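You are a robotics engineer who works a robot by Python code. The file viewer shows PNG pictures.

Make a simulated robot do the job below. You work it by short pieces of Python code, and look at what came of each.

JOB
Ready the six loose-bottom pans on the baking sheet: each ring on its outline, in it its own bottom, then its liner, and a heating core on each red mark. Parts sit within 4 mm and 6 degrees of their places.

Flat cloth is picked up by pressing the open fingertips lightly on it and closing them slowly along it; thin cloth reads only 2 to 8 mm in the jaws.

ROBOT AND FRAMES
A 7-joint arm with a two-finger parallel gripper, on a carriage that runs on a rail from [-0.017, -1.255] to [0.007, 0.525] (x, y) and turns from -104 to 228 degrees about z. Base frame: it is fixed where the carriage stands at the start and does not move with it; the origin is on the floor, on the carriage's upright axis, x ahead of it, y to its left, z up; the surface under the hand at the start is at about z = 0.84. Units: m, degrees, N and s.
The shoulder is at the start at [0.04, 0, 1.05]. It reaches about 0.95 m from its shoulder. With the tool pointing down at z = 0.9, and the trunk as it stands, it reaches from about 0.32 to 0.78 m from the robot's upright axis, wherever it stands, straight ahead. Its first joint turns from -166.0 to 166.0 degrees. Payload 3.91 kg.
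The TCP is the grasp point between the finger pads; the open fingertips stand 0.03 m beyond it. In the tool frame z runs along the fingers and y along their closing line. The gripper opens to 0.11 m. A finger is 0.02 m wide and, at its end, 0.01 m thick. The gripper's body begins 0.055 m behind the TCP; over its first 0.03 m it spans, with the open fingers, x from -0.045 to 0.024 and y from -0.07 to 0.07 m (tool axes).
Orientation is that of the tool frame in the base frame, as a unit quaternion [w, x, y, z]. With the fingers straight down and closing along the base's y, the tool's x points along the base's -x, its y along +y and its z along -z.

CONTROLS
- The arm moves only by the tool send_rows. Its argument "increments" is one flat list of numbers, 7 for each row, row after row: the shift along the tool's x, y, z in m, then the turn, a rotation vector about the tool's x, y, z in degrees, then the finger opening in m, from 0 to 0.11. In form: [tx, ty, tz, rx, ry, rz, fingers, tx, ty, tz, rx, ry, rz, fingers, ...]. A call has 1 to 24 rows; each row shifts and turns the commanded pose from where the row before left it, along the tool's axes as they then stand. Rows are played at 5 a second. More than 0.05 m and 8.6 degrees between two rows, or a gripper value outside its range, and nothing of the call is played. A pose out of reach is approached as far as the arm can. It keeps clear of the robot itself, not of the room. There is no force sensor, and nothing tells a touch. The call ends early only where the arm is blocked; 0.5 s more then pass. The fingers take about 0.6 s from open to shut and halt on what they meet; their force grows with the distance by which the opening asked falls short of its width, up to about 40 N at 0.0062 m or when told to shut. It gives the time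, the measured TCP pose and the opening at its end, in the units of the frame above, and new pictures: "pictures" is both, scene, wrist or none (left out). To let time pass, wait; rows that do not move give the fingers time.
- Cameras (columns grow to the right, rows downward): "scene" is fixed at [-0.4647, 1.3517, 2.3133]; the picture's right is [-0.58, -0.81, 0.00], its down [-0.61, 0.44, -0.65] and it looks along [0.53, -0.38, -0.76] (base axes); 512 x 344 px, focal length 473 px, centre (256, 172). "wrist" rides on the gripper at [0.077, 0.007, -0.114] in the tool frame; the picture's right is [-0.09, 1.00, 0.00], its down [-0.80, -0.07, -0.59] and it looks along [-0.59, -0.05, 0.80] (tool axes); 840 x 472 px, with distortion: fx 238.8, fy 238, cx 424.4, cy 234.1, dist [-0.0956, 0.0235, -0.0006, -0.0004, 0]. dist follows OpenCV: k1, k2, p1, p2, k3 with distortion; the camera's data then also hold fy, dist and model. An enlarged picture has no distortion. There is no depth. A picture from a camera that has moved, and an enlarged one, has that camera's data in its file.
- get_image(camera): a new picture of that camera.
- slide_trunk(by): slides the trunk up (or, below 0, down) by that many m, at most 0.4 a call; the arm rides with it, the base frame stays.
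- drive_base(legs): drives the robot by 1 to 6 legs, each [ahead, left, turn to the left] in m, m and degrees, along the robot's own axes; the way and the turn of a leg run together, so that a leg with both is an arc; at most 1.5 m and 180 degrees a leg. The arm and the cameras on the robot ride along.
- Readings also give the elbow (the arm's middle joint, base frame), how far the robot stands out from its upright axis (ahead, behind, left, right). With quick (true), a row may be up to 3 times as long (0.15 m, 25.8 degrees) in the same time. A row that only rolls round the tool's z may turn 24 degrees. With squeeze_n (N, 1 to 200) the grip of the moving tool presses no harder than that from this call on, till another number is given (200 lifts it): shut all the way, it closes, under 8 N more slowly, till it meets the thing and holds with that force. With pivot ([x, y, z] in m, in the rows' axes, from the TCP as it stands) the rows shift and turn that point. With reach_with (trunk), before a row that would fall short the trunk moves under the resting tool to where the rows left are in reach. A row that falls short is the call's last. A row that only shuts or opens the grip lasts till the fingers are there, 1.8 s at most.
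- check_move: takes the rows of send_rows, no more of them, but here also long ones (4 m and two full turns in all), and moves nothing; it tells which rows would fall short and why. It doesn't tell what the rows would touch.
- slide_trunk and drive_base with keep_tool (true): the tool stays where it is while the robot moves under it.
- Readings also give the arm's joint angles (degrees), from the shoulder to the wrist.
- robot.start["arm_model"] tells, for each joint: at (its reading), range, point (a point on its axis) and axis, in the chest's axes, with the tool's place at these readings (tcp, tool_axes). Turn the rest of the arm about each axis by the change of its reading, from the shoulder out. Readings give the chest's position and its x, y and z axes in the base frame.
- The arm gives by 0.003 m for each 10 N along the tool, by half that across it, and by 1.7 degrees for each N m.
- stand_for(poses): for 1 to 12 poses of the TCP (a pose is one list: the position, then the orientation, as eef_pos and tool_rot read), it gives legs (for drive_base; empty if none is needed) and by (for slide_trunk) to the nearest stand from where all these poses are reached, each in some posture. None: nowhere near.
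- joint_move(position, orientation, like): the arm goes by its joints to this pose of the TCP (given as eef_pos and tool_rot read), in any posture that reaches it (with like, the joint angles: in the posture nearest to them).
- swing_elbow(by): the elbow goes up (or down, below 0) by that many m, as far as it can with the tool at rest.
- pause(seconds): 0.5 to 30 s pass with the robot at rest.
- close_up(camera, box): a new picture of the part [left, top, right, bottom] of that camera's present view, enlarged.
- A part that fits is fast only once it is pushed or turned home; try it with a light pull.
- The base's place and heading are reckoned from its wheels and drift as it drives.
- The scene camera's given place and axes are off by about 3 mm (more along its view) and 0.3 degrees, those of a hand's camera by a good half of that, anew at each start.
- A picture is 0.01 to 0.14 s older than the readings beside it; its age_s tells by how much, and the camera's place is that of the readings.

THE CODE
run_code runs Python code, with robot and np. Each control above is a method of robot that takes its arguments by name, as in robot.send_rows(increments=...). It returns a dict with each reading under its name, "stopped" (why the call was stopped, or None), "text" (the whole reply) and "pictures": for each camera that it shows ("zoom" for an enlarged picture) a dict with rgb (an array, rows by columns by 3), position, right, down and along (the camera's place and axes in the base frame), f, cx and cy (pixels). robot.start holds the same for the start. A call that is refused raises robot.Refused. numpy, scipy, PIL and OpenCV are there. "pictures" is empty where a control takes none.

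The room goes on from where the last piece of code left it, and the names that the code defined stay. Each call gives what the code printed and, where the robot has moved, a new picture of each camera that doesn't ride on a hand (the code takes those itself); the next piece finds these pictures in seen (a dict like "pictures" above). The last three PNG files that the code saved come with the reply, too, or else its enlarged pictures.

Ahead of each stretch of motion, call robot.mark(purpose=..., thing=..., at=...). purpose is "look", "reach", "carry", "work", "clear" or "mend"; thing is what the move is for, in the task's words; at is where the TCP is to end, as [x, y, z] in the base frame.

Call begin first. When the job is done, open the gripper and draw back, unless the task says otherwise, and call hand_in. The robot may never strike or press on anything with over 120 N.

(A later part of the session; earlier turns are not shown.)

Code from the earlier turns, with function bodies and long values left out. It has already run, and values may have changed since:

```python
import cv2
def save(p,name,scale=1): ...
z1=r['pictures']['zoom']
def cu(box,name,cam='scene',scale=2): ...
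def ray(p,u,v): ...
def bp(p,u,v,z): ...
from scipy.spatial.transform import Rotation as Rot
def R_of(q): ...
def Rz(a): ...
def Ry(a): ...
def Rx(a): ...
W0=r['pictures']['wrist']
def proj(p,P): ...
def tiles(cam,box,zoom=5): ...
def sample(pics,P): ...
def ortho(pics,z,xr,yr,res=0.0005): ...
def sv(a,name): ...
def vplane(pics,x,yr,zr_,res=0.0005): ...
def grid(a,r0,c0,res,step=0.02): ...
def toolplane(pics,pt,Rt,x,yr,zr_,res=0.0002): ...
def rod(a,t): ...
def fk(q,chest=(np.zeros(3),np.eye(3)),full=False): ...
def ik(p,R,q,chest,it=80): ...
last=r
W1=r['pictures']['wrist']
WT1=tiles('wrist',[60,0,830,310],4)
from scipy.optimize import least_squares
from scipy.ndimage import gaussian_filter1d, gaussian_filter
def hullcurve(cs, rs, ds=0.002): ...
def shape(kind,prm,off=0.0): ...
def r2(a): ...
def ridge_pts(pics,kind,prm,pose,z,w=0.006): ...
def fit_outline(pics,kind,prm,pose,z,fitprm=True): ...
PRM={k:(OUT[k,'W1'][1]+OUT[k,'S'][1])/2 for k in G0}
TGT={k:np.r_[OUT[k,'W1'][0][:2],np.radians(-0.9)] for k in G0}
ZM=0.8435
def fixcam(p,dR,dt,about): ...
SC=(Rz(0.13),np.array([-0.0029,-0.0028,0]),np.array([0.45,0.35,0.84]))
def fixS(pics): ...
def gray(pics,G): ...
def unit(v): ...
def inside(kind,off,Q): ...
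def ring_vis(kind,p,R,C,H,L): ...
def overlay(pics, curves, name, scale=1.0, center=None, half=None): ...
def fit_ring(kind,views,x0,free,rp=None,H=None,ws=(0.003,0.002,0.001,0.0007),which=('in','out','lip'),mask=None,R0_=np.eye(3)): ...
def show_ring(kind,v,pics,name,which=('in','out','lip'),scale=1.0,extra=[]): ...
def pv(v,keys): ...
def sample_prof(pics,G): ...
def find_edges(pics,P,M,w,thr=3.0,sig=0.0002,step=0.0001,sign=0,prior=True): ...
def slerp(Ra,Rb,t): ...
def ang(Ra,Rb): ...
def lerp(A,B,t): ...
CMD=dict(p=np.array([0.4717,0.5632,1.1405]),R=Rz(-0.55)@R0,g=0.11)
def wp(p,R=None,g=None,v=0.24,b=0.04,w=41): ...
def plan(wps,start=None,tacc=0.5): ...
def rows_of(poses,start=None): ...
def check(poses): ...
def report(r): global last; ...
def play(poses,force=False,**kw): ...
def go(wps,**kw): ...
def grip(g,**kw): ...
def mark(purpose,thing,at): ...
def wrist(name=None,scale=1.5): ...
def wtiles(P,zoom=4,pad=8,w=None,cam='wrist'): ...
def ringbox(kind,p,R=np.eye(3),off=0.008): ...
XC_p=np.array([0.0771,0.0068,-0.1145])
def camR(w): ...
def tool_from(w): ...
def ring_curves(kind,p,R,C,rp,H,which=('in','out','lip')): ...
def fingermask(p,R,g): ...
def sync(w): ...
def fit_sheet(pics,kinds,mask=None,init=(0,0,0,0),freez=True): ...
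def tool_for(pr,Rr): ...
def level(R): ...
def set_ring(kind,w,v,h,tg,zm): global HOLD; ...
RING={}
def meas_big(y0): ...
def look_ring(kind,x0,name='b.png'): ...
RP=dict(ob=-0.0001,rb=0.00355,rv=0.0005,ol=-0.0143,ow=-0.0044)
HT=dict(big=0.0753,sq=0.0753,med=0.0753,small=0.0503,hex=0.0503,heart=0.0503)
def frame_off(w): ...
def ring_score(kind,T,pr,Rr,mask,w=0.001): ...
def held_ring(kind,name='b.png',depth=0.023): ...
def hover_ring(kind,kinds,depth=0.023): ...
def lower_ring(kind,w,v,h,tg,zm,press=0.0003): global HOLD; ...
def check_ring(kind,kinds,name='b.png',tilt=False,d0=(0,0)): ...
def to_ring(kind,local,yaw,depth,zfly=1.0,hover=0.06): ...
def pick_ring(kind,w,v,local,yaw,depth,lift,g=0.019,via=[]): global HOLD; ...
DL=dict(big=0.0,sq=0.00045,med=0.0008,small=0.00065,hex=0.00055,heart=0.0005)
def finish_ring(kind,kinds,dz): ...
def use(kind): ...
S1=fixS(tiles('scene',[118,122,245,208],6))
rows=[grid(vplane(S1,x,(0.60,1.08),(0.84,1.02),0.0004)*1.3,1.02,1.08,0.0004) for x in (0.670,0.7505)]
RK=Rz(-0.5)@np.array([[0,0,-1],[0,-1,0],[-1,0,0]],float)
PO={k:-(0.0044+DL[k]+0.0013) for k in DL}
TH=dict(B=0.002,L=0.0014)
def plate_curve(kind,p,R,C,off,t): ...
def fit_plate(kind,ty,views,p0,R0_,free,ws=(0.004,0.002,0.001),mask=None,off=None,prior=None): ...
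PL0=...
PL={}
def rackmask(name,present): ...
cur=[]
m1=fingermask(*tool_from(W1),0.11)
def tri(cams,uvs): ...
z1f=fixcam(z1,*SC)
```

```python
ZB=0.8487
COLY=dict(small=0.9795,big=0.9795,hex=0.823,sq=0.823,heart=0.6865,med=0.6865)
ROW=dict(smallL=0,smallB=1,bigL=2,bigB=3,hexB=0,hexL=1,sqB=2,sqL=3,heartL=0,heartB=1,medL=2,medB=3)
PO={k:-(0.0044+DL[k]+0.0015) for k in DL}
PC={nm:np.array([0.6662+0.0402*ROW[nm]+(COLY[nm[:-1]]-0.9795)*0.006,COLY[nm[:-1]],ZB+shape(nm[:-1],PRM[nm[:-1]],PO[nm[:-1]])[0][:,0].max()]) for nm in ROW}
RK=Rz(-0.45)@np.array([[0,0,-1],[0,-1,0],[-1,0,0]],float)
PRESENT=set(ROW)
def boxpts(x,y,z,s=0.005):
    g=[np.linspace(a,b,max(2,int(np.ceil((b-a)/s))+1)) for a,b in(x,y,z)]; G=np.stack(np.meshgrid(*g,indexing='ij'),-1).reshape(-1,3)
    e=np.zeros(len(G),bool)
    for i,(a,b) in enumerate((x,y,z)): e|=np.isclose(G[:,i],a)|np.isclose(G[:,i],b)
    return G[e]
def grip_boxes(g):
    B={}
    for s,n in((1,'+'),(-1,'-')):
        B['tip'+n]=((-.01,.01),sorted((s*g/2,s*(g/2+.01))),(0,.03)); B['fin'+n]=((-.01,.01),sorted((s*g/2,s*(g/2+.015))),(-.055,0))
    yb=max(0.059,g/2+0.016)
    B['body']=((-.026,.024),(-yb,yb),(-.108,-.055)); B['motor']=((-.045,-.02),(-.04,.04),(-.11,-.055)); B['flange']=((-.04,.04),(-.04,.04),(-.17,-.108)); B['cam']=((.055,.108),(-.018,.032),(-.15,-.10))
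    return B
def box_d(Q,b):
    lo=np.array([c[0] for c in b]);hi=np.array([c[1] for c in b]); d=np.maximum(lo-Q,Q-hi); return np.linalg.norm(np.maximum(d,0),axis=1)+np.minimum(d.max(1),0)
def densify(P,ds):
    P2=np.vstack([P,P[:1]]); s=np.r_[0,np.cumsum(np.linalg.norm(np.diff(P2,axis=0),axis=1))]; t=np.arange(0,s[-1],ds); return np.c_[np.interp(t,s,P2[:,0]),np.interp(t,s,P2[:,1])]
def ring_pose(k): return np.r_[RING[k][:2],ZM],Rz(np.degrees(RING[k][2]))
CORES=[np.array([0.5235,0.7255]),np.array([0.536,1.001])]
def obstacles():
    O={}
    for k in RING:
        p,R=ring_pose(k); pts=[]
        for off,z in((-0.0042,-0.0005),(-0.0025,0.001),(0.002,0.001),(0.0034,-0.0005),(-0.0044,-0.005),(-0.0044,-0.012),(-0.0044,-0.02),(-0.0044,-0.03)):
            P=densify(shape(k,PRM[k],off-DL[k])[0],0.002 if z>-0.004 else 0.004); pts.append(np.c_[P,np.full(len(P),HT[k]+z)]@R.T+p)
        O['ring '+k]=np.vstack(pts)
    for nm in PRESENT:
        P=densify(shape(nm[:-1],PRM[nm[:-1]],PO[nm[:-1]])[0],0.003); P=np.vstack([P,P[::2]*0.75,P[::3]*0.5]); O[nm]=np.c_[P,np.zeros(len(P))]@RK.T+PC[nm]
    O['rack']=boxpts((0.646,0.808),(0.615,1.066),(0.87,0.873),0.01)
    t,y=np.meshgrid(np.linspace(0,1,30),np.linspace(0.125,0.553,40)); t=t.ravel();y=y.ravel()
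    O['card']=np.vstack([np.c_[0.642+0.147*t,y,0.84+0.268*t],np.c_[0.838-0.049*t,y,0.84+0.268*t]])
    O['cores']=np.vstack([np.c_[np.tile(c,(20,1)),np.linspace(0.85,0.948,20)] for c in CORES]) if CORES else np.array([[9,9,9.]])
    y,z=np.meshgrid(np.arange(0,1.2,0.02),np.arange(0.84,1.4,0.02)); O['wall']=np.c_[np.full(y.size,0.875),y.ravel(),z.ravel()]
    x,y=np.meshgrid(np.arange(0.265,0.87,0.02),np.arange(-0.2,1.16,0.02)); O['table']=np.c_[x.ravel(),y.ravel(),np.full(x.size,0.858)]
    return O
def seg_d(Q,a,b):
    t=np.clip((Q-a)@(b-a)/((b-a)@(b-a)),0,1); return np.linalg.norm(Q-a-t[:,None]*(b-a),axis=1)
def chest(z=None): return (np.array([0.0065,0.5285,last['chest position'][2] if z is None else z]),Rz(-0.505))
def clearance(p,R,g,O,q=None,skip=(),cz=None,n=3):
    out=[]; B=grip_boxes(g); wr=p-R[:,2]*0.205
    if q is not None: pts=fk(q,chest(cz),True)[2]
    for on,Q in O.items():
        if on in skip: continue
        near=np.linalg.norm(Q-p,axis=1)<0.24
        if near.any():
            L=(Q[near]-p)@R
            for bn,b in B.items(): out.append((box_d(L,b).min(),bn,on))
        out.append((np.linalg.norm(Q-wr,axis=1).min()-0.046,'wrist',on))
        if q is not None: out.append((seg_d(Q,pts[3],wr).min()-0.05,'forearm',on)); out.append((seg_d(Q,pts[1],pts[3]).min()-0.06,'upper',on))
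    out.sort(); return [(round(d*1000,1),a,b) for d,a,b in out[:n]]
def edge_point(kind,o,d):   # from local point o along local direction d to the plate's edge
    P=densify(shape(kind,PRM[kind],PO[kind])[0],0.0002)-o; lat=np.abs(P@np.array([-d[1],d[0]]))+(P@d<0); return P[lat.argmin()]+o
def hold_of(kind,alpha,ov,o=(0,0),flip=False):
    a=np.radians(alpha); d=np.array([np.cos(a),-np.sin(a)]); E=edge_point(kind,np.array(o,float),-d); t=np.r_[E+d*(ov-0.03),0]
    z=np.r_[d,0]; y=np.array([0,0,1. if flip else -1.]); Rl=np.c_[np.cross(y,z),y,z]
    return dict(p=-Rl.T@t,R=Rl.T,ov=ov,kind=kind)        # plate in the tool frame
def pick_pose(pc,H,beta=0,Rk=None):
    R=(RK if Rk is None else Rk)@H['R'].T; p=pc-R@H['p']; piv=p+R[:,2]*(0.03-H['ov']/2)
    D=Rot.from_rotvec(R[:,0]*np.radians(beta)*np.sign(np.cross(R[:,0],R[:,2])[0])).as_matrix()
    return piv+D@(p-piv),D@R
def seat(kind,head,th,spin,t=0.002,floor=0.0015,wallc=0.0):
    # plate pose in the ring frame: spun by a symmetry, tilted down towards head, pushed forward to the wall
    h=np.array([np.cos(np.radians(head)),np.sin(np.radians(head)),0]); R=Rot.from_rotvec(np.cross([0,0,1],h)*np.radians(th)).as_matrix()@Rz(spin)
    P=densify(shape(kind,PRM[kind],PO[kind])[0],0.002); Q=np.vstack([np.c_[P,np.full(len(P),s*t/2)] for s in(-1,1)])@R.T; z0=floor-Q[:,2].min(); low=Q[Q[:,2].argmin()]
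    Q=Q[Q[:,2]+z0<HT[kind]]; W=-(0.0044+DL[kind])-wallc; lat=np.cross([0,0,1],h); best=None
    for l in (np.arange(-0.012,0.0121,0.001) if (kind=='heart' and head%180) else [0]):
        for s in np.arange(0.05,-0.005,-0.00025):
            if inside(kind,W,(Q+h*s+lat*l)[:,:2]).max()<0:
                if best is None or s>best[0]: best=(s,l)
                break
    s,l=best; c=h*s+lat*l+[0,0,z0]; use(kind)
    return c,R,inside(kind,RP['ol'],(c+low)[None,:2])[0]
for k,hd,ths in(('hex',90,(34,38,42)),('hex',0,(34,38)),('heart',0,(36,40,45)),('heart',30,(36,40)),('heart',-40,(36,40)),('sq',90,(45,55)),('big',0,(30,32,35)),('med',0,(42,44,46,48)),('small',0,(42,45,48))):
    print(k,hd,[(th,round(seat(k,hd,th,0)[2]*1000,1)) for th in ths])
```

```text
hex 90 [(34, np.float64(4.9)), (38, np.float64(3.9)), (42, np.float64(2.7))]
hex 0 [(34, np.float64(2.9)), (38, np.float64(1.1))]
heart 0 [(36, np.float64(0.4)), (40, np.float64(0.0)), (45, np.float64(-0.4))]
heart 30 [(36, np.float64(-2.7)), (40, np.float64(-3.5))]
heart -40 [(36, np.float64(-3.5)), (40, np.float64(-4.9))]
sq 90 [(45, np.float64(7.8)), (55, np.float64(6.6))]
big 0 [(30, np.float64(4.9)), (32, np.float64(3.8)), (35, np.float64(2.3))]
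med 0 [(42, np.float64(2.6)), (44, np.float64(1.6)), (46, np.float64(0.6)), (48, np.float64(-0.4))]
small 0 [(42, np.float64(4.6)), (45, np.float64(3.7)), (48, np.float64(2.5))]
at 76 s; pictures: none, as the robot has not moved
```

```python
_shape0=shape
_cache={}
def shape(kind,prm,off=0.0):
    key=(kind,tuple(np.round(prm,8)),round(off,8))
    if key in _cache: return _cache[key]
    P,N=_shape0(kind,prm,off)
    if kind=='heart':
        rl,w_=prm[:2]; cusp=np.array([0.018+np.sqrt(rl**2-w_**2),0]); a0=np.arcsin(w_/rl); a=np.linspace(a0,-a0,9); n=np.c_[np.cos(a),np.sin(a)]
        if off<-0.003: P=np.vstack([P,cusp+off*n]); N=np.vstack([N,n])
        else: P=np.vstack([P,np.tile(P[0],(9,1))]); N=np.vstack([N,np.tile(N[0],(9,1))])
    if len(_cache)>3000: _cache.clear()
    _cache[key]=(P,N); return P,N
print([(th,round(seat('heart',0,th,0)[2]*1000,1)) for th in (36,40,45)])
def place_pose(H,head,th,gamma=0,ring=None,back=0.0,up=0.0):
    kind=H['kind']; rp,rR=ring or ring_pose(kind); zl=H['R'].T@[0,0,1.]; spin=head+gamma-np.degrees(np.arctan2(zl[1],zl[0]))
    per=dict(sq=90,hex=60,heart=360).get(kind)
    if per: spin=per*np.round(spin/per)
    key=(kind,head,th,0 if not per else spin%per)
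    if key not in SEAT: SEAT[key]=seat(kind,head,th,key[3])
    c,_,lipin=SEAT[key]; h=np.array([np.cos(np.radians(head)),np.sin(np.radians(head)),0])
    Rp=rR@Rot.from_rotvec(np.cross([0,0,1],h)*np.radians(th)).as_matrix()@Rz(spin); c=rp+rR@(c-h*back+[0,0,up])
    R=Rp@H['R'].T; return c-R@H['p'],R
SEAT={}
def simulate(poses,q,cz=None):
    out=[];worst=0
    for p,R,g in poses:
        q,e=ik(p,R,q,chest(cz),30); out.append(q); worst=max(worst,e)
    return np.array(out),worst
def wristd(p,R,cz=None): return np.linalg.norm(p-R[:,2]*0.205-(chest(cz)[0]+chest(cz)[1]@[0.04,0,0]))
O=obstacles()
def ev_place(kind,alpha,ov,head,th,gamma=0,o=(0,0),flip=False):
    H=hold_of(kind,alpha,ov,o,flip); p,R=place_pose(H,head,th,gamma,back=0.001,up=0.001)
    print(kind,'head',head,'th',th,'tcp',p.round(3),'wrist',(p-R[:,2]*.205).round(3),'d',wristd(p,R).round(3),clearance(p,R,0.009,O,n=4))
for hd in(90,-90,30,150,-150):
    for th in(36,): ev_place('hex',30,0.014,hd,th)
for hd in(90,-90,0,180): ev_place('sq',0,0.013,hd,55)
for hd in(90,60,-90,-60,-45): ev_place('big',60,0.013,hd,33)
for hd in(90,45,0,-45): ev_place('med',15,0.012,hd,46)
for hd in(90,45,0,-30): ev_place('small',45,0.012,hd,46)
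for al in(0,-25,-35): ev_place('heart',al,0.015,0,40,o=(-0.035,0))
```

```text
[(36, np.float64(3.9)), (40, np.float64(3.3)), (45, np.float64(1.9))]
hex head 90 th 36 tcp [0.363 0.453 0.919] wrist [0.359 0.287 1.04 ] d 0.395 [(np.float64(7.0), 'tip+', 'ring hex'), (np.float64(8.8), 'fin+', 'ring hex'), (np.float64(10.7), 'body', 'ring heart'), (np.float64(21.7), 'fin+', 'ring heart')]
hex head -90 th 36 tcp [0.365 0.553 0.919] wrist [0.368 0.719 1.04 ] d 0.374 [(np.float64(7.0), 'tip+', 'ring hex'), (np.float64(8.8), 'fin+', 'ring hex'), (np.float64(25.0), 'tip-', 'ring hex'), (np.float64(28.7), 'fin-', 'ring hex')]
hex head 30 th 36 tcp [0.32  0.479 0.919] wrist [0.175 0.399 1.04 ] d 0.182 [(np.float64(7.0), 'tip+', 'ring hex'), (np.float64(8.8), 'fin+', 'ring hex'), (np.float64(25.0), 'tip-', 'ring hex'), (np.float64(28.7), 'fin-', 'ring hex')]
hex head 150 th 36 tcp [0.407 0.477 0.919] wrist [0.549 0.391 1.04 ] d 0.521 [(np.float64(-11.1), 'body', 'ring big'), (np.float64(0.1), 'fin+', 'ring big'), (np.float64(5.5), 'motor', 'ring big'), (np.float64(7.0), 'tip+', 'ring hex')]
hex head -150 th 36 tcp [0.408 0.527 0.919] wrist [0.553 0.607 1.04 ] d 0.513 [(np.float64(-11.4), 'body', 'ring big'), (np.float64(2.3), 'motor', 'ring big'), (np.float64(7.0), 'tip+', 'ring hex'), (np.float64(8.8), 'fin+', 'ring hex')]
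sq head 90 th 55 tcp [0.529 0.297 0.962] wrist [0.527 0.18  1.13 ] d 0.598 [(np.float64(42.4), 'fin+', 'ring sq'), (np.float64(45.8), 'tip+', 'ring sq'), (np.float64(58.0), 'tip-', 'ring sq'), (np.float64(61.8), 'body', 'ring sq')]
sq head -90 th 55 tcp [0.53  0.339 0.962] wrist [0.533 0.456 1.13 ] d 0.498 [(np.float64(42.5), 'fin+', 'ring sq'), (np.float64(46.0), 'tip+', 'ring sq'), (np.float64(53.7), 'body', 'ring big'), (np.float64(55.0), 'fin+', 'ring big')]
sq head 0 th 55 tcp [0.509 0.319 0.962] wrist [0.391 0.322 1.13 ] d 0.41 [(np.float64(42.4), 'fin+', 'ring sq'), (np.float64(45.8), 'tip+', 'ring sq'), (np.float64(58.0), 'tip-', 'ring sq'), (np.float64(61.8), 'body', 'ring sq')]
sq head 180 th 55 tcp [0.55  0.318 0.962] wrist [0.668 0.315 1.13 ] d 0.662 [(np.float64(42.5), 'fin+', 'ring sq'), (np.float64(46.0), 'tip+', 'ring sq'), (np.float64(58.0), 'tip-', 'ring sq'), (np.float64(61.7), 'body', 'ring sq')]
big head 90 th 33 tcp [0.521 0.413 0.938] wrist [0.518 0.241 1.049] d 0.552 [(np.float64(1.7), 'fin+', 'ring big'), (np.float64(4.2), 'tip+', 'ring big'), (np.float64(8.6), 'fin+', 'ring sq'), (np.float64(16.7), 'tip+', 'ring sq')]
big head 60 th 33 tcp [0.486 0.423 0.938] wrist [0.398 0.275 1.049] d 0.433 [(np.float64(-1.1), 'body', 'ring sq'), (np.float64(1.7), 'fin+', 'ring big'), (np.float64(4.2), 'tip+', 'ring big'), (np.float64(12.7), 'fin+', 'ring sq')]
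big head -90 th 33 tcp [0.523 0.554 0.938] wrist [0.526 0.726 1.049] d 0.519 [(np.float64(1.7), 'fin+', 'ring big'), (np.float64(4.2), 'tip+', 'ring big'), (np.float64(23.1), 'tip-', 'ring big'), (np.float64(23.5), 'fin-', 'ring big')]
big head -60 th 33 tcp [0.488 0.545 0.938] wrist [0.404 0.695 1.049] d 0.395 [(np.float64(1.7), 'fin+', 'ring big'), (np.float64(4.2), 'tip+', 'ring big'), (np.float64(23.1), 'tip-', 'ring big'), (np.float64(23.5), 'fin-', 'ring big')]
big head -45 th 33 tcp [0.473 0.534 0.938] wrist [0.354 0.657 1.049] d 0.333 [(np.float64(1.7), 'fin+', 'ring big'), (np.float64(4.2), 'tip+', 'ring big'), (np.float64(23.1), 'tip-', 'ring big'), (np.float64(23.5), 'fin-', 'ring big')]
med head 90 th 46 tcp [0.366 0.169 0.931] wrist [0.364 0.027 1.078] d 0.594 [(np.float64(-1.2), 'fin+', 'ring med'), (np.float64(1.4), 'tip+', 'ring med'), (np.float64(20.1), 'tip-', 'ring med'), (np.float64(20.2), 'fin-', 'ring med')]
med head 45 th 46 tcp [0.338 0.181 0.931] wrist [0.236 0.082 1.078] d 0.486 [(np.float64(-1.2), 'fin+', 'ring med'), (np.float64(1.4), 'tip+', 'ring med'), (np.float64(20.1), 'tip-', 'ring med'), (np.float64(20.2), 'fin-', 'ring med')]
med head 0 th 46 tcp [0.327 0.209 0.931] wrist [0.185 0.212 1.078] d 0.347 [(np.float64(-1.2), 'fin+', 'ring med'), (np.float64(1.4), 'tip+', 'ring med'), (np.float64(20.1), 'tip-', 'ring med'), (np.float64(20.2), 'fin-', 'ring med')]
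med head -45 th 46 tcp [0.339 0.237 0.931] wrist [0.24  0.339 1.078] d 0.272 [(np.float64(-1.2), 'fin+', 'ring med'), (np.float64(1.4), 'tip+', 'ring med'), (np.float64(20.1), 'tip-', 'ring med'), (np.float64(20.2), 'fin-', 'ring med')]
small head 90 th 46 tcp [0.537 0.152 0.912] wrist [0.535 0.01  1.06 ] d 0.712 [(np.float64(2.4), 'tip+', 'ring small'), (np.float64(4.7), 'fin+', 'ring small'), (np.float64(20.8), 'tip-', 'ring small'), (np.float64(22.9), 'tip+', 'table')]
small head 45 th 46 tcp [0.514 0.162 0.912] wrist [0.412 0.063 1.06 ] d 0.592 [(np.float64(2.4), 'tip+', 'ring small'), (np.float64(4.7), 'fin+', 'ring small'), (np.float64(20.8), 'tip-', 'ring small'), (np.float64(23.0), 'fin-', 'ring small')]
small head 0 th 46 tcp [0.505 0.185 0.912] wrist [0.363 0.187 1.06 ] d 0.465 [(np.float64(-5.4), 'body', 'ring med'), (np.float64(2.4), 'tip+', 'ring small'), (np.float64(4.7), 'fin+', 'ring small'), (np.float64(13.6), 'motor', 'ring med')]
small head -30 th 46 tcp [0.51  0.201 0.912] wrist [0.388 0.274 1.06 ] d 0.425 [(np.float64(-0.5), 'body', 'ring sq'), (np.float64(-0.3), 'body', 'ring med'), (np.float64(2.4), 'tip+', 'ring small'), (np.float64(4.4), 'motor', 'ring sq')]
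heart head 0 th 40 tcp [0.326 0.356 0.92 ] wrist [0.169 0.359 1.052] d 0.209 [(np.float64(8.4), 'tip+', 'ring heart'), (np.float64(10.9), 'fin+', 'ring heart'), (np.float64(23.7), 'tip-', 'ring heart'), (np.float64(30.2), 'fin-', 'ring heart')]
heart head 0 th 40 tcp [0.328 0.343 0.918] wrist [0.184 0.259 1.038] d 0.303 [(np.float64(4.6), 'tip+', 'ring heart'), (np.float64(6.7), 'fin+', 'ring heart'), (np.float64(21.1), 'tip-', 'ring heart'), (np.float64(24.5), 'fin-', 'ring heart')]
heart head 0 th 40 tcp [0.33  0.339 0.916] wrist [0.199 0.223 1.024] d 0.342 [(np.float64(3.0), 'tip+', 'ring heart'), (np.float64(4.5), 'fin+', 'ring heart'), (np.float64(5.3), 'cam', 'ring med'), (np.float64(19.5), 'tip-', 'ring heart')]
at 76 s; pictures: none, as the robot has not moved
```

```python
from scipy.spatial import cKDTree
def path_clear(poses,q0=None,H=None,skip=(),cz=None,every=1,verbose=True):
    O=obstacles(); Q,err=simulate(poses,q0 if q0 is not None else last['joint angles'],cz); best={}
    if H is not None:
        P=densify(shape(H['kind'],PRM[H['kind']],PO[H['kind']])[0],0.003); P=np.vstack([P,P[::2]*0.7,P[::4]*0.35]); PP=np.c_[P,np.zeros(len(P))]@H['R'].T+H['p']; KD={k:cKDTree(v) for k,v in O.items() if k not in skip and k!='table'}
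    for i in range(0,len(poses),every):
        p,R,g=poses[i]; c=clearance(p,R,g,O,Q[i],skip,cz,n=6)
        if H is not None: W=PP@R.T+p; c+=[(round(t.query(W)[0].min()*1000,1),'plate',k) for k,t in KD.items()]
        for d,a,b in c:
            if d<best.get((a,b),(99,))[0]: best[a,b]=(float(d),i)
    if verbose: print('rows',len(poses),'ik err',round(worst_mm(err),1),'q end',Q[-1].round(0),'q min',Q.min(0).round(0),'max',Q.max(0).round(0),'max step',np.abs(np.diff(Q,axis=0)).max().round(0) if len(Q)>1 else 0); print('  ',sorted([(v,k) for k,v in best.items()])[:7])
    return Q
def worst_mm(e): return e*1000
H=hold_of('hex',30,0.014); pp,pR=pick_pose(PC['hexB'],H); print(pp,wristd(pp,pR))
hov=pp-pR[:,2]*0.04
p0=CMD['p']; zt=CMD['R'][:,2]
wA=[wp(p0-zt*0.09,b=0.04,v=0.2),wp(hov-pR[:,2]*0.05+[-0.04,0,0],pR,g=0.02,b=0.05),wp(hov)]
A=plan(wA); QA=path_clear(A); print(check(A))
s=dict(p=hov,R=pR,g=0.02); B=plan([wp(pp,v=0.08)],s); QB=path_clear(B,QA[-1],skip=['hexB'])
tp,tR=place_pose(H,90,36,back=0.003,up=0.04)
s=dict(p=pp,R=pR,g=0.002); C_=plan([wp(pp+[0,0,0.04],v=0.08,b=0.012),wp(pp+[-0.05,-0.03,0.13],b=0.05),wp(tp+[0,0,0.085],tR,b=0.04),wp(tp,v=0.12)],s)
QC=path_clear(C_,QB[-1],H,skip=['hexB']); print(check(A[::3]+[A[-1]]+[B[-1]]+C_[::3]+[C_[-1]]))
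```

```text
[0.66498809 0.78825302 0.95691119] 0.6430180866831067
rows 21 ik err 0.0 q end [-34.  50. -37.  72.  61.  73.  75.] q min [-35.  27. -41.  72.  18.  52. -96.] max [ 22.  50. -32. 103.  61.  78.  75.] max step 11.0
   [((3.6, 0), ('tip-', 'ring med')), ((3.7, 0), ('tip+', 'ring med')), ((10.0, 0), ('fin-', 'ring med')), ((10.3, 0), ('fin+', 'ring med')), ((27.9, 20), ('tip+', 'hexB')), ((27.9, 20), ('tip-', 'hexB')), ((33.0, 20), ('tip+', 'hexL'))]
every row is in reach
rows 4 ik err 0.0 q end [-35.  53. -36.  72.  63.  70.  74.] q min [-35.  50. -37.  72.  62.  70.  74.] max [-34.  53. -36.  72.  63.  73.  75.] max step 1.0
   [((20.2, 2), ('tip+', 'hexL')), ((22.2, 3), ('fin+', 'hexL')), ((38.6, 3), ('body', 'sqB')), ((45.9, 3), ('motor', 'heartB')), ((46.1, 3), ('motor', 'heartL')), ((50.2, 2), ('tip-', 'hexL')), ((55.4, 1), ('fin+', 'sqB'))]
rows 21 ik err 0.0 q end [ -8.  38. -55. 127.  57.  94.  95.] q min [-39.  23. -61.  71.  52.  71.  75.] max [ -8.  52. -36. 127.  63.  97. 106.] max step 6.0
   [((0.5, 1), ('plate', 'rack')), ((4.9, 20), ('plate', 'ring hex')), ((25.4, 8), ('plate', 'cores')), ((27.9, 20), ('plate', 'ring big')), ((29.2, 0), ('tip+', 'hexL')), ((32.3, 0), ('plate', 'heartL')), ((34.1, 0), ('fin+', 'hexL'))]
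every row is in reach
at 76 s; pictures: scene
```

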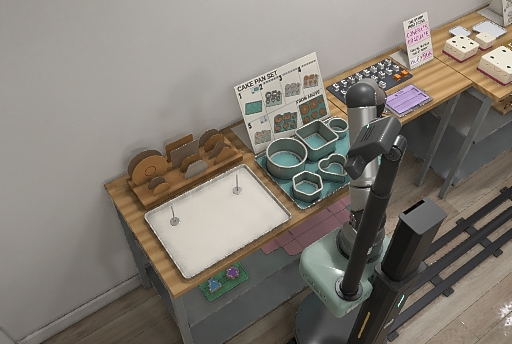

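```python
mark('reach','hexagon bottom',pp)
play(A)
def platebox(nm): P=shape(nm[:-1],PRM[nm[:-1]],PO[nm[:-1]]+0.006)[0]; return np.c_[P,np.zeros(len(P))]@RK.T+PC[nm]
w=wrist('a.png'); T=wtiles(np.vstack([platebox(n) for n in PRESENT]),3,w=w); C=np.array(w['position']); print(len(T),frame_off(w)[0])
cur=[(plate_curve(nm[:-1],PC[nm],RK,C,PO[nm[:-1]],TH[nm[-1]])[0],(255,0,0) if nm[-1]=='B' else (0,0,255)) for nm in PRESENT]
cur=[(c[0][c[0][:,2]>0.872][::2],c[1]) for c in cur]
overlay(T,cur,'b.png',1.3)
z=cu([380,130,500,200],'c.png','wrist',1.5)
```

```text
t 80.2 pos [0.6625 0.7706 0.9925] err mm [-2.3  2.3  0.9] rot err [-0.   -0.03 -0.06] open 0.0203 q [-34.2, 49.3, -37.4, 72.3, 61.1, 73.2, 75.0] chest z 1.0506 stopped None
6 [ 0.00162638 -0.00283608 -0.00192722]
at 80 s; pictures: scene, a.png, b.png, c.png
```

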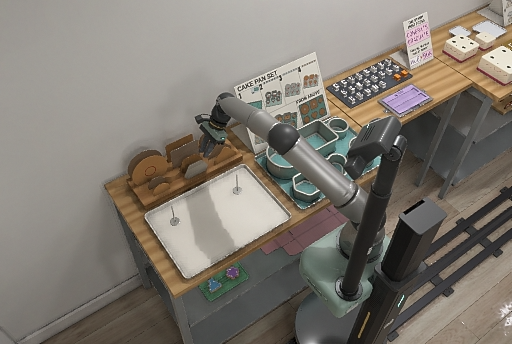

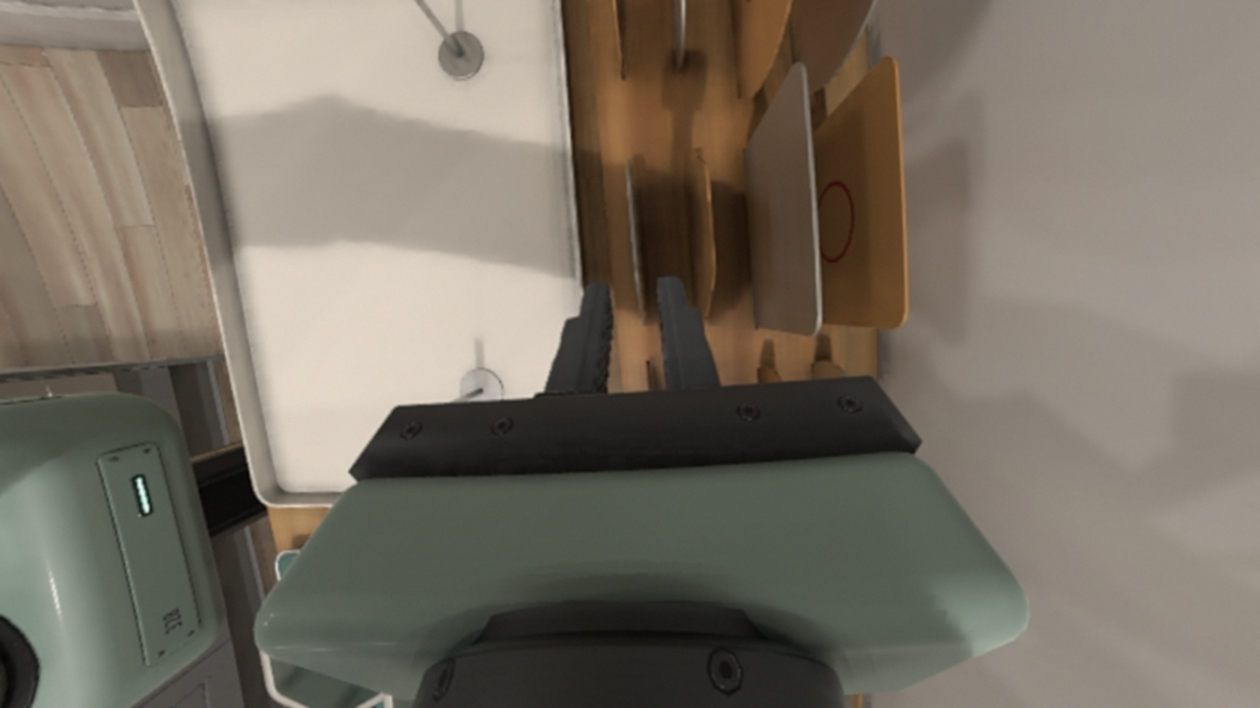

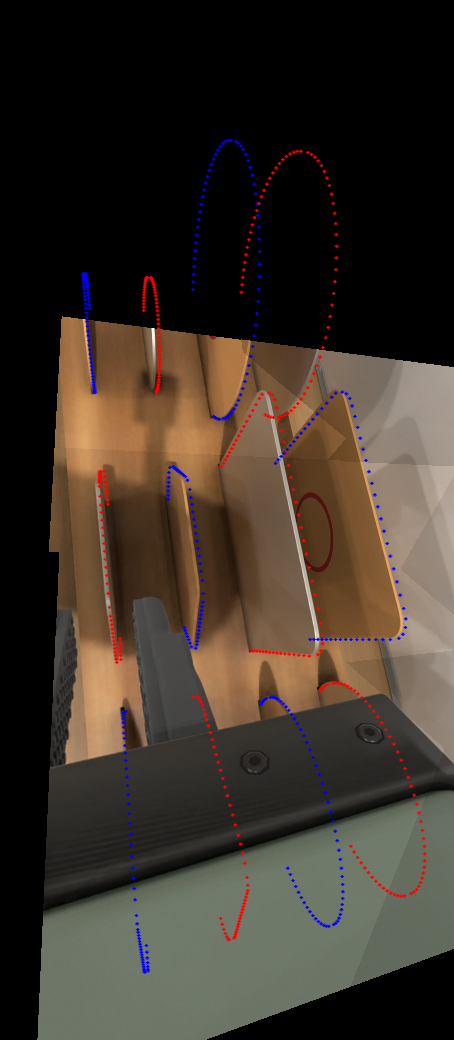

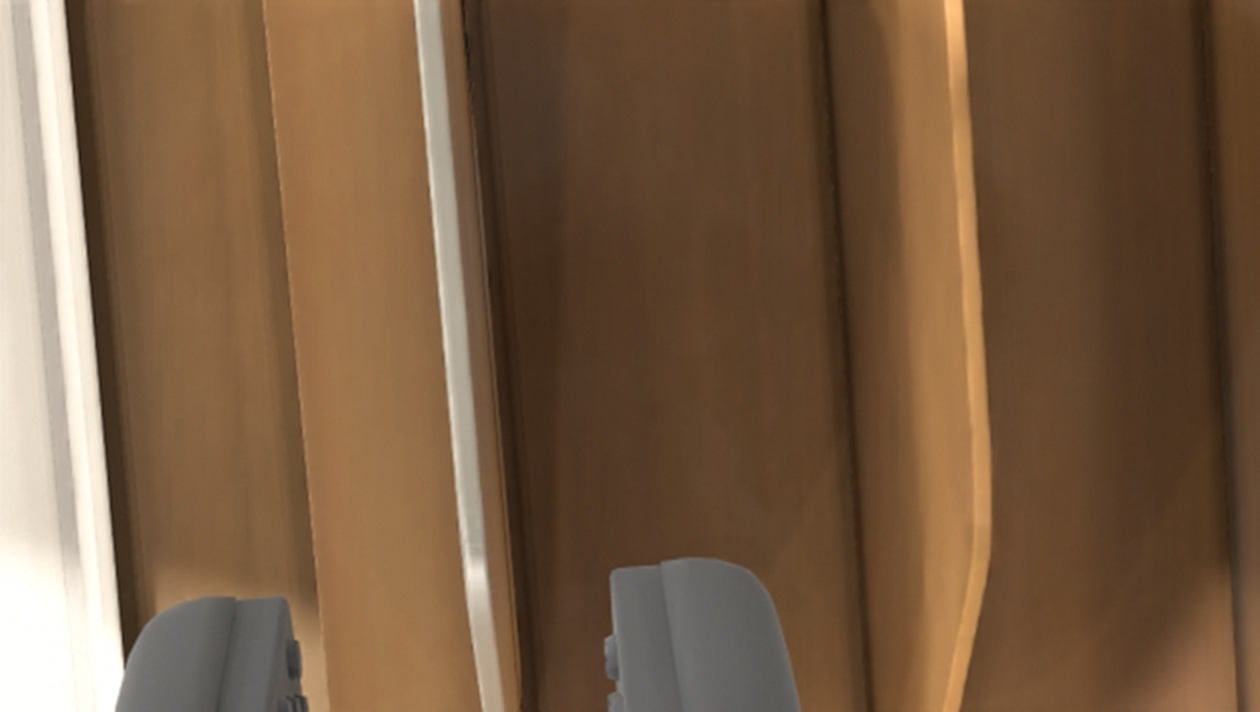

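```python
TH.update(B=0.002,L=0.0014)
def rackmask2(name,w):
    fm=fingermask(*tool_from(w),last['opening']) if w is not None else (lambda P,C:np.ones(len(P),bool))
    def f(P,C):
        ok=(P[:,2]>0.875)&fm(P,C)
        for o in PRESENT:
            if o==name: continue
            p=PC[o]; t=((p-C)@RK[:,2])/((P-C)@RK[:,2]); Q=C+(P-C)*t[:,None]
            ok&=~((t<0.98)&(t>0)&(inside(o[:-1],PO[o[:-1]],((Q-p)@RK)[:,:2])<0.003))
        return ok
    return f
def look_rack(names,target,img='b.png'):
    w=wrist(); T=wtiles(np.vstack([platebox(n) for n in names+[target]]),4,w=w); C=np.array(w['position']); res={}; cur=[]
    for nm in names:
        v=fit_plate(nm[:-1],nm[-1],[T],PC[nm],RK,['x','y','z'],ws=(0.003,0.002,0.001,0.0006),mask=rackmask2(nm,w)); res[nm]=v
        v2=fit_plate(nm[:-1],nm[-1],[T],v['p'],RK,['x','y','z','ra','rb'],ws=(0.001,0.0006),mask=rackmask2(nm,w))
        print(nm,((v['p']-PC[nm])*1000).round(1),round(v['med'],3),v['n'],'| free',((v2['p']-PC[nm])*1000).round(1),np.degrees([v2['ra'],v2['rb']]).round(2),round(v2['med'],3))
    nm=target; v=fit_plate(nm[:-1],nm[-1],[T],PC[nm],RK,['x'],ws=(0.003,0.002,0.001,0.0006),mask=rackmask2(nm,w)); res[nm]=v; print('target',nm,((v['p']-PC[nm])*1000).round(1),round(v['med'],3),v['n'])
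    for nm,v in res.items():
        P=plate_curve(nm[:-1],v['p'],v['R'],C,v['off'],v['t'])[0]; cur.append((P[P[:,2]>0.873],(255,0,0) if nm[-1]=='B' else (0,0,255)))
    overlay(T,cur,img,1.3); print('frame',(frame_off(w)[0]*1000).round(1)); return w,T,res
w,T,res=look_rack(['sqB','sqL','hexL'],'hexB')
```

```text
sqB [-1.9  1.2  0.2] 0.079 113 | free [-1.5  1.  -0. ] [-0.46  0.25] 0.03
sqL [-1.9  1.1 -1.7] 0.099 94 | free [-1.4  0.9 -2. ] [-0.52  0.35] 0.025
hexL [-2.4 -0.7  3.1] 0.053 84 | free [-1.4  1.3 -1.5] [-0.53  0.18] 0.024
target hexB [0.5 0.  0. ] 0.217 91
frame [ 1.6 -2.8 -1.9]
at 80 s; pictures: b.png
```

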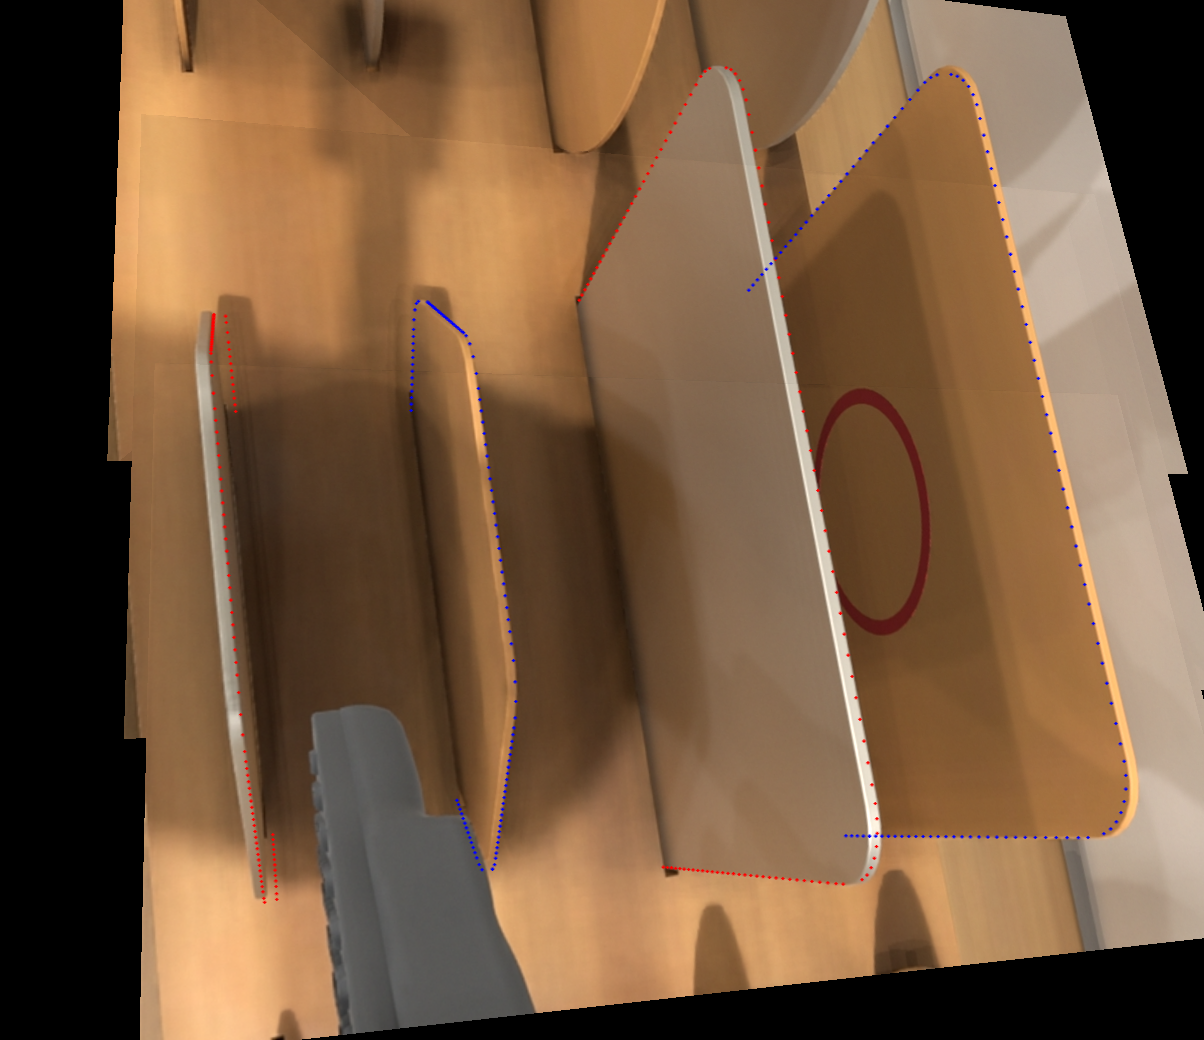

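```python
RK=Rz(0.0)@np.array([[0,0,-1],[0,-1,0],[-1,0,0]],float)
def gradmag(pics,P,M,w,step=0.00005,sig=0.00015):
    t=np.arange(-w,w+1e-9,step); I=sample_prof(pics,P[:,None]+M[:,None]*t[None,:,None])
    D=gaussian_filter1d(np.log(I+12),sig/step,axis=1,order=1)*(0.001/step)*100; return t,np.sqrt((D**2).mean(-1))*(I.sum(-1)>0).all(1)[:,None]
def edgeon_curves(kind,p,R,C,off,t):
    P,N=shape(kind,PRM[kind],off); B=np.c_[P,np.zeros(len(P))]@R.T+p; N3=np.c_[N,np.zeros(len(N))]@R.T; T=np.cross(R[:,2],N3); n=R[:,2]
    m=unit(np.cross(T,B-C)); fc=(N3*unit(C-B)).sum(1); side=np.sign((C-p)@n)
    return B,m,fc,side*n*t/2
def fit_edgeon(kind,ty,T,p0,R0_,mask,piv=None,name='b.png',w=0.004,off=None,inplane=True):
    C=np.array(T[0]['position']); off=PO[kind] if off is None else off; t=TH[ty]; n=R0_[:,2]
    B,m,fc,h=edgeon_curves(kind,p0,R0_,C,off,t); vis=mask(B,C); near=vis&(fc>0.3)
    tt,G=gradmag(T,B[near],np.tile(n,(near.sum(),1)),w+0.004); G=np.minimum(G,120); i=np.arange(near.sum())
    e=unit(p0-C); e=unit(e-n*(e@n)); l=np.cross(n,e); piv_=B[near].mean(0) if piv is None else piv; a=(B[near]-piv_)@l; b=(B[near]-piv_)@e; best=(-1,)
    for d in np.arange(-w,w,0.0001) if piv is None else np.arange(-0.0012,0.00121,0.0001):
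        for sa in np.radians(np.arange(-3,3.01,0.25)):
            for sb in ([0] if piv is None else np.radians(np.arange(-3,3.01,0.5))):
                s=d+sa*a+sb*b; j=lambda x: np.clip(((x-tt[0])/0.00005).round().astype(int),0,len(tt)-1)
                sc=np.sqrt(G[i,j(s-t/2)]*G[i,j(s+t/2)]).sum()+0.2*(G[i,j(s-t/2)]+G[i,j(s+t/2)]).sum()
                if sc>best[0]: best=(sc,d,sa,sb)
    _,d,sa,sb=best; D=Rot.from_rotvec(np.cross(l,n)*sa+np.cross(e,n)*sb).as_matrix(); p=piv_+D@(p0-piv_)+n*d; R=D@R0_
    def get(x): return p+R@x[:3],R@Rot.from_rotvec([x[3],x[4],0]).as_matrix()
    def curves(x):
        pp,RR=get(x); B,m,fc,h=edgeon_curves(kind,pp,RR,C,off,t); return [(B-h,m),(B+h,m)],fc
    x=np.zeros(5)
    for ww in (0.0006,0.0004,0.0003):
        cv,fc=curves(x); obs=[]
        for k,(P,M) in enumerate(cv):
            sel=mask(P,C)&((fc>0.1) if k==0 else (np.abs(fc)>0.1)); tq,ok,g=find_edges(T,P,M,ww,thr=10,sig=0.00012,step=0.00005); obs.append((P+M*tq[:,None],M,ok&sel&(np.abs(tq)<ww*1.3)))
        def res(x):
            cv,_=curves(x); return np.concatenate([((P-Q)*M).sum(1)[ok]*1000 for (P,_),(Q,M,ok) in zip(cv,obs)]+[x[:2]*1000*3])
        s=least_squares(res,x,loss='cauchy',f_scale=0.1,x_scale=0.001); x=s.x
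    p,R=get(x); ends=[]
    # the two ends of the plate as the camera sees it
    Pd=densify(shape(kind,PRM[kind],off)[0],0.0003); Bd=np.c_[Pd,np.zeros(len(Pd))]@R.T+p; n=R[:,2]; e=unit(p-C); e=unit(e-n*(e@n)); l=np.cross(n,e); an=np.arctan2((Bd-C)@l,(Bd-C)@e)
    for sg,j in((1,an.argmax()),(-1,an.argmin())):
        E=Bd[j]; mm=unit(np.cross(n,E-C)); mm*=np.sign(mm@l)*sg
        if not mask(E[None],C)[0]: ends.append(None); continue
        ts=np.arange(-0.005,0.005,0.00005); G=E+mm*ts[None,:,None]+n*np.array([-0.0003,0,0.0003,-0.0032,0.0032])[:,None,None]; I=np.log(sample_prof(T,G)+12)
        D=gaussian_filter1d(I[:3].mean(0),3,axis=0,order=1); Db=gaussian_filter1d(I[3:].mean(0),3,axis=0,order=1); g=np.linalg.norm(D,axis=1)-0.7*np.linalg.norm(Db,axis=1)
        j2=(g*np.exp(-0.5*(ts/0.003)**2))[10:-10].argmax()+10; ends.append((E,mm,ts[j2],g[j2]*2000))
    info=[None if q is None else (round(q[2]*1000,2),round(q[3])) for q in ends]
    cv=edgeon_curves(kind,p,R,C,off,t); B,m,fc,h=cv; vis=mask(B,C)
    im,cam=overlay(T,[((B-h)[vis&(fc>0)][::3],(255,0,0)),((B+h)[vis][::3],(0,0,255))]+[((q[0]+q[1]*q[2])[None]+n*np.array([-3,-2,2,3])[:,None]*0.001,(0,255,0)) for q in ends if q],None,1.0,center=p,half=(0.06,np.abs(an).max()*1.25))
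    im2=cv2.resize(np.rot90(im).copy(),None,fx=1.7,fy=1.7,interpolation=cv2.INTER_CUBIC)
    if name: sv(im2,name)
    return dict(p=p,R=R,ends=ends,info=info,med=np.median(np.abs(s.fun)),n=len(s.fun))
d=np.array([-0.0015,0.0011,-0.0006])
f=fit_edgeon('hex','B',T,PC['hexB']+d,RK,rackmask2('hexB',w),name='c.png'); print(((f['p']-PC['hexB'])*1000).round(2),np.degrees(Rot.from_matrix(f['R']@RK.T).as_rotvec()).round(2),f['info'],f['med'],f['n'])
```

```text
[-1.54  1.1  -0.6 ] [ 0.   -0.16 -0.05] [(np.float64(0.4), 82), (np.float64(-0.15), 60)] 0.028881520997555084 176
at 80 s; pictures: c.png
```

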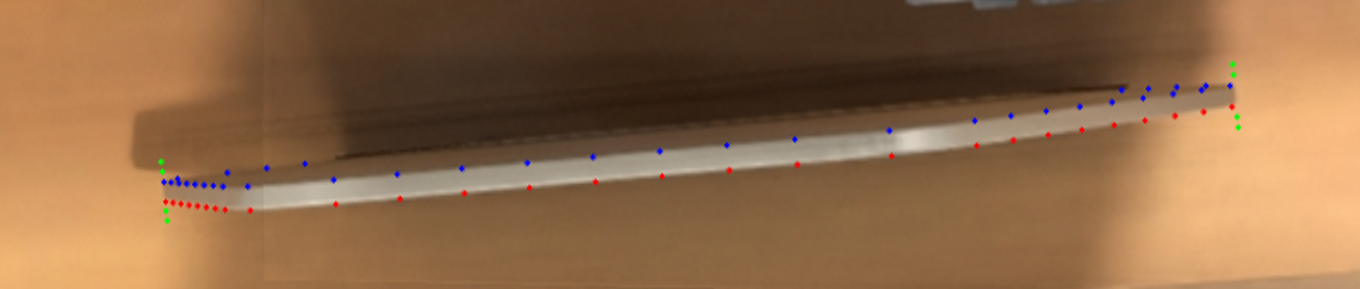

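```python
def ends_shift(f,lam=0.25):
    A=[q[1] for q in f['ends'] if q and q[3]>12]; b=[q[2] for q in f['ends'] if q and q[3]>12]
    if not A: return np.zeros(3)
    A=np.array(A)@f['R'][:,:2]; x=np.linalg.solve(A.T@A+lam**2*np.eye(2),A.T@np.array(b)); return f['R'][:,:2]@x
def take(nm,H,pc,w,beta=0,k=0.7,**kw):
    dp=frame_off(w)[0]; pp,pR=pick_pose(pc+dp*k,H,beta)
    go([wp(pp,pR,v=0.07)],**kw); grip(0.0); return pp,pR
def in_hand(nm,H,name='b.png',inrack=False,piv=True):
    w=wrist(); p,R=tool_from(w); pc=p+R@H['p']; Rp=R@H['R']; k=nm[:-1]
    P=shape(k,PRM[k],PO[k]+0.008)[0]; T=wtiles(np.c_[P,np.zeros(len(P))]@Rp.T+pc,6,w=w,pad=12); fm=fingermask(p,R,-0.004+0.0)
    def mask(P,C):
        Pl=(P-p)@R; Cl=(C-p)@R; ok=np.ones(len(P),bool)
        for t in np.linspace(0.05,1,60):
            Q=Cl+(Pl-Cl)*t; ok&=~((np.abs(Q[:,0])<0.0115)&(Q[:,2]<0.0315))
        return ok&((P[:,2]>0.875) if inrack else True)
    f=fit_edgeon(k,nm[-1],T,pc,Rp,mask,piv=p+R@[0,0,0.024] if piv else None,name=name)
    s=ends_shift(f); H2=dict(H); H2.update(p=R.T@(f['p']+s-p),R=R.T@f['R'])
    print('in hand: tilt',np.degrees(Rot.from_matrix(H2['R']@H['R'].T).as_rotvec()).round(2),'shift',((H2['p']-H['p'])*1000).round(2),f['info'],round(f['med'],3),f['n'])
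    return w,T,H2
pp,pR=take('hexB',H,f['p']+ends_shift(f),w)
w,T,H2=in_hand('hexB',H,inrack=True); save(w,'a.png',1.5)
z=cu([385,150,485,230],'c.png','wrist',1.5)
```

```text
t 81.3 pos [0.6641 0.7853 0.9548] err mm [-0.8 -1.7 -0.5] rot err [-0.1   0.06  0.1 ] open 0.0203 q [-34.5, 52.1, -35.4, 72.8, 62.5, 69.8, 73.4] chest z 1.0506 stopped None
t 81.9 pos [0.6644 0.7852 0.9548] err mm [-0.5 -1.8 -0.5] rot err [-0.08  0.04  0.18] open 0.0007 q [-34.5, 52.0, -35.4, 72.9, 62.6, 69.7, 73.3] chest z 1.0506 stopped None
in hand: tilt [ 0.49  0.   -0.05] shift [ 2.06 -1.35  0.3 ] [None, (np.float64(2.2), 28)] 0.058 94
at 82 s; pictures: scene, b.png, a.png, c.png
```

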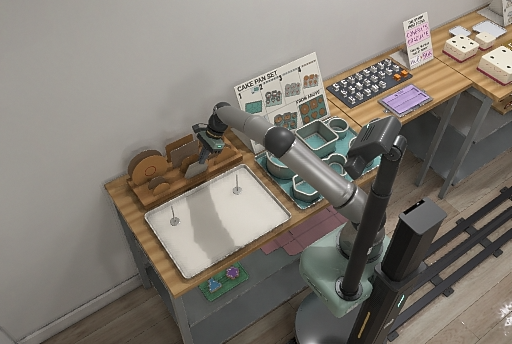

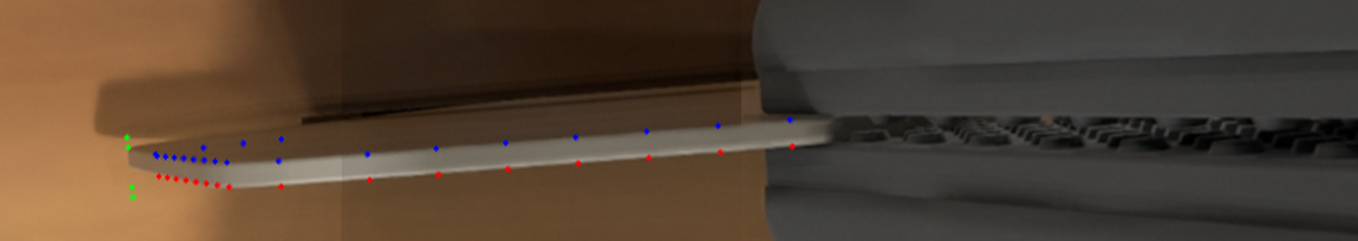

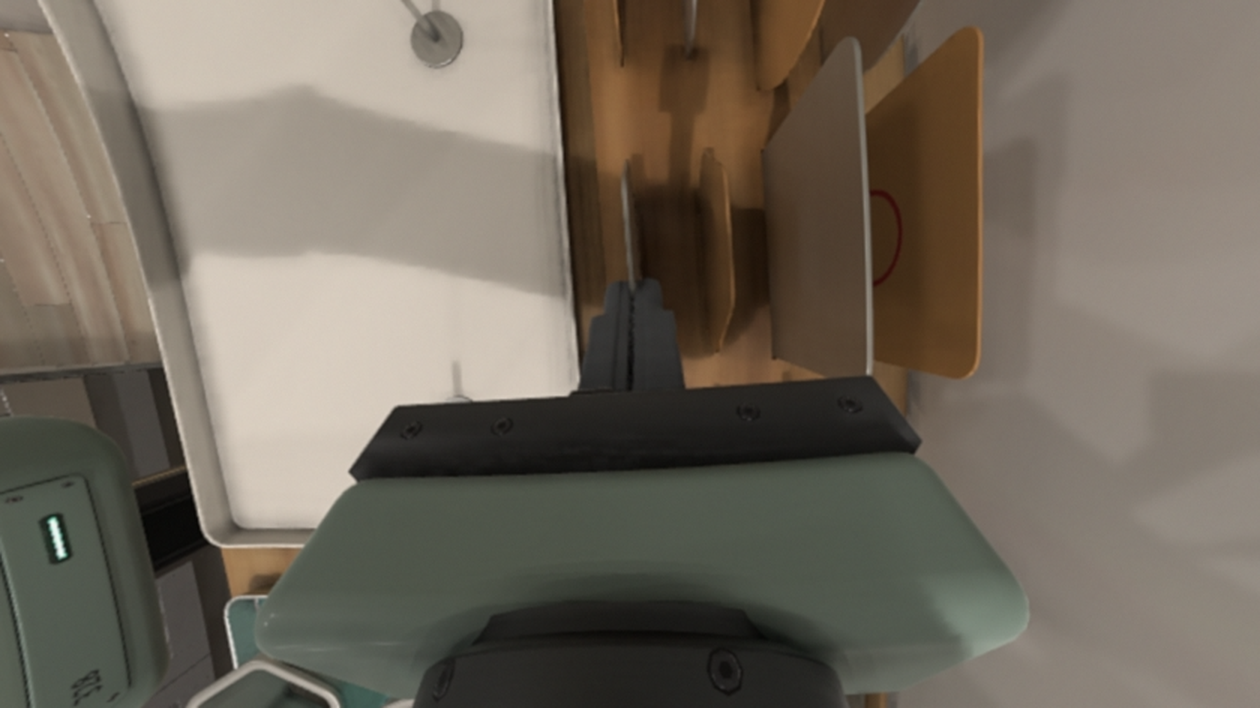

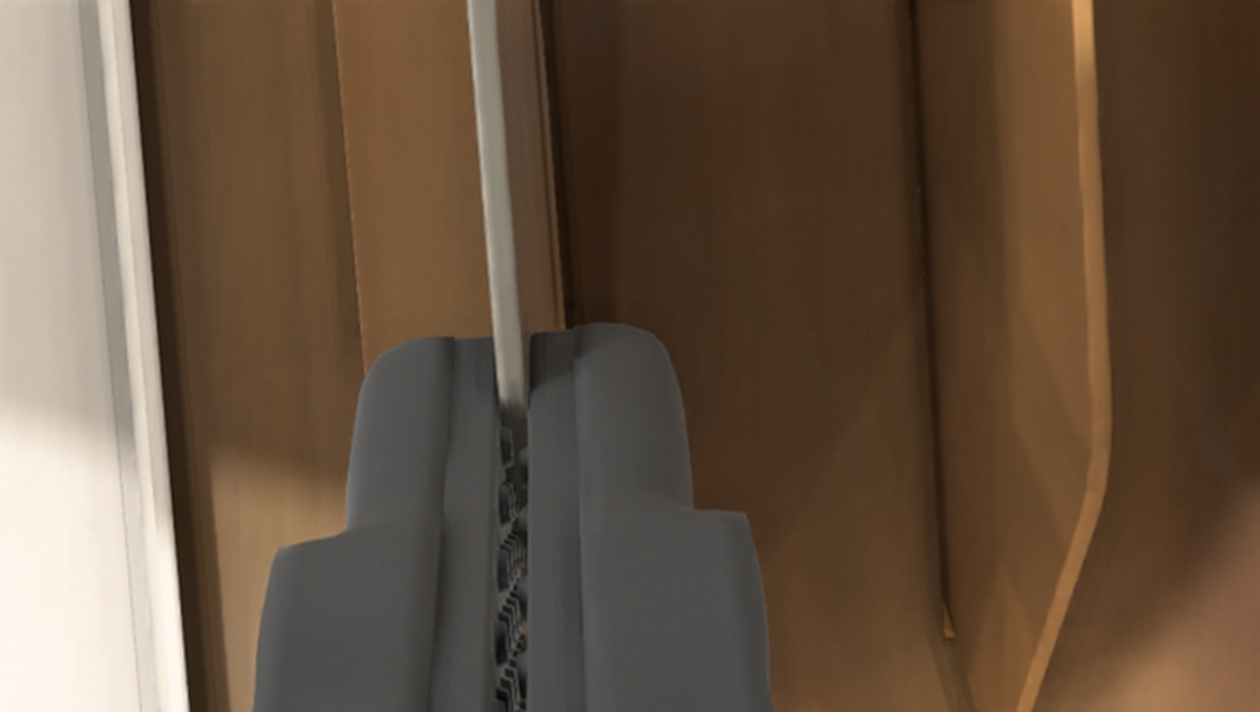

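```python
XC_p[1]=0.0078
def rack_shift(w,names,ref=None):
    T=wtiles(np.vstack([platebox(n) for n in names]),4,w=w); ds=[]
    for nm in names:
        v=fit_plate(nm[:-1],nm[-1],[T],PC[nm],RK,['x','y','z'],ws=(0.003,0.002,0.001,0.0006),mask=rackmask2(nm,w),off=PO[nm[:-1]]-(0.0003 if nm[-1]=='L' else 0)); print(nm,((v['p']-PC[nm])*1000).round(1),round(v['med'],3),v['n']); ds.append(v['p']-PC[nm])
    return ds
ds=rack_shift(w,['sqB','sqL','hexL'])
p,R=tool_from(w); print('plate in tool',((R.T@(PC['hexB']+ds[0]+[0,0.0002,-0.0003]-p)-H['p'])*1000).round(2))
```

```text
sqB [-2.6  1.3 -0.8] 0.017 78
sqL [-3.   1.3 -1.6] 0.032 73
hexL [-2.7  1.2 -0.3] 0.028 104
plate in tool [2.27 1.07 0.88]
at 82 s; pictures: 511_zoom.png, 512_zoom.png, 513_zoom.png
```

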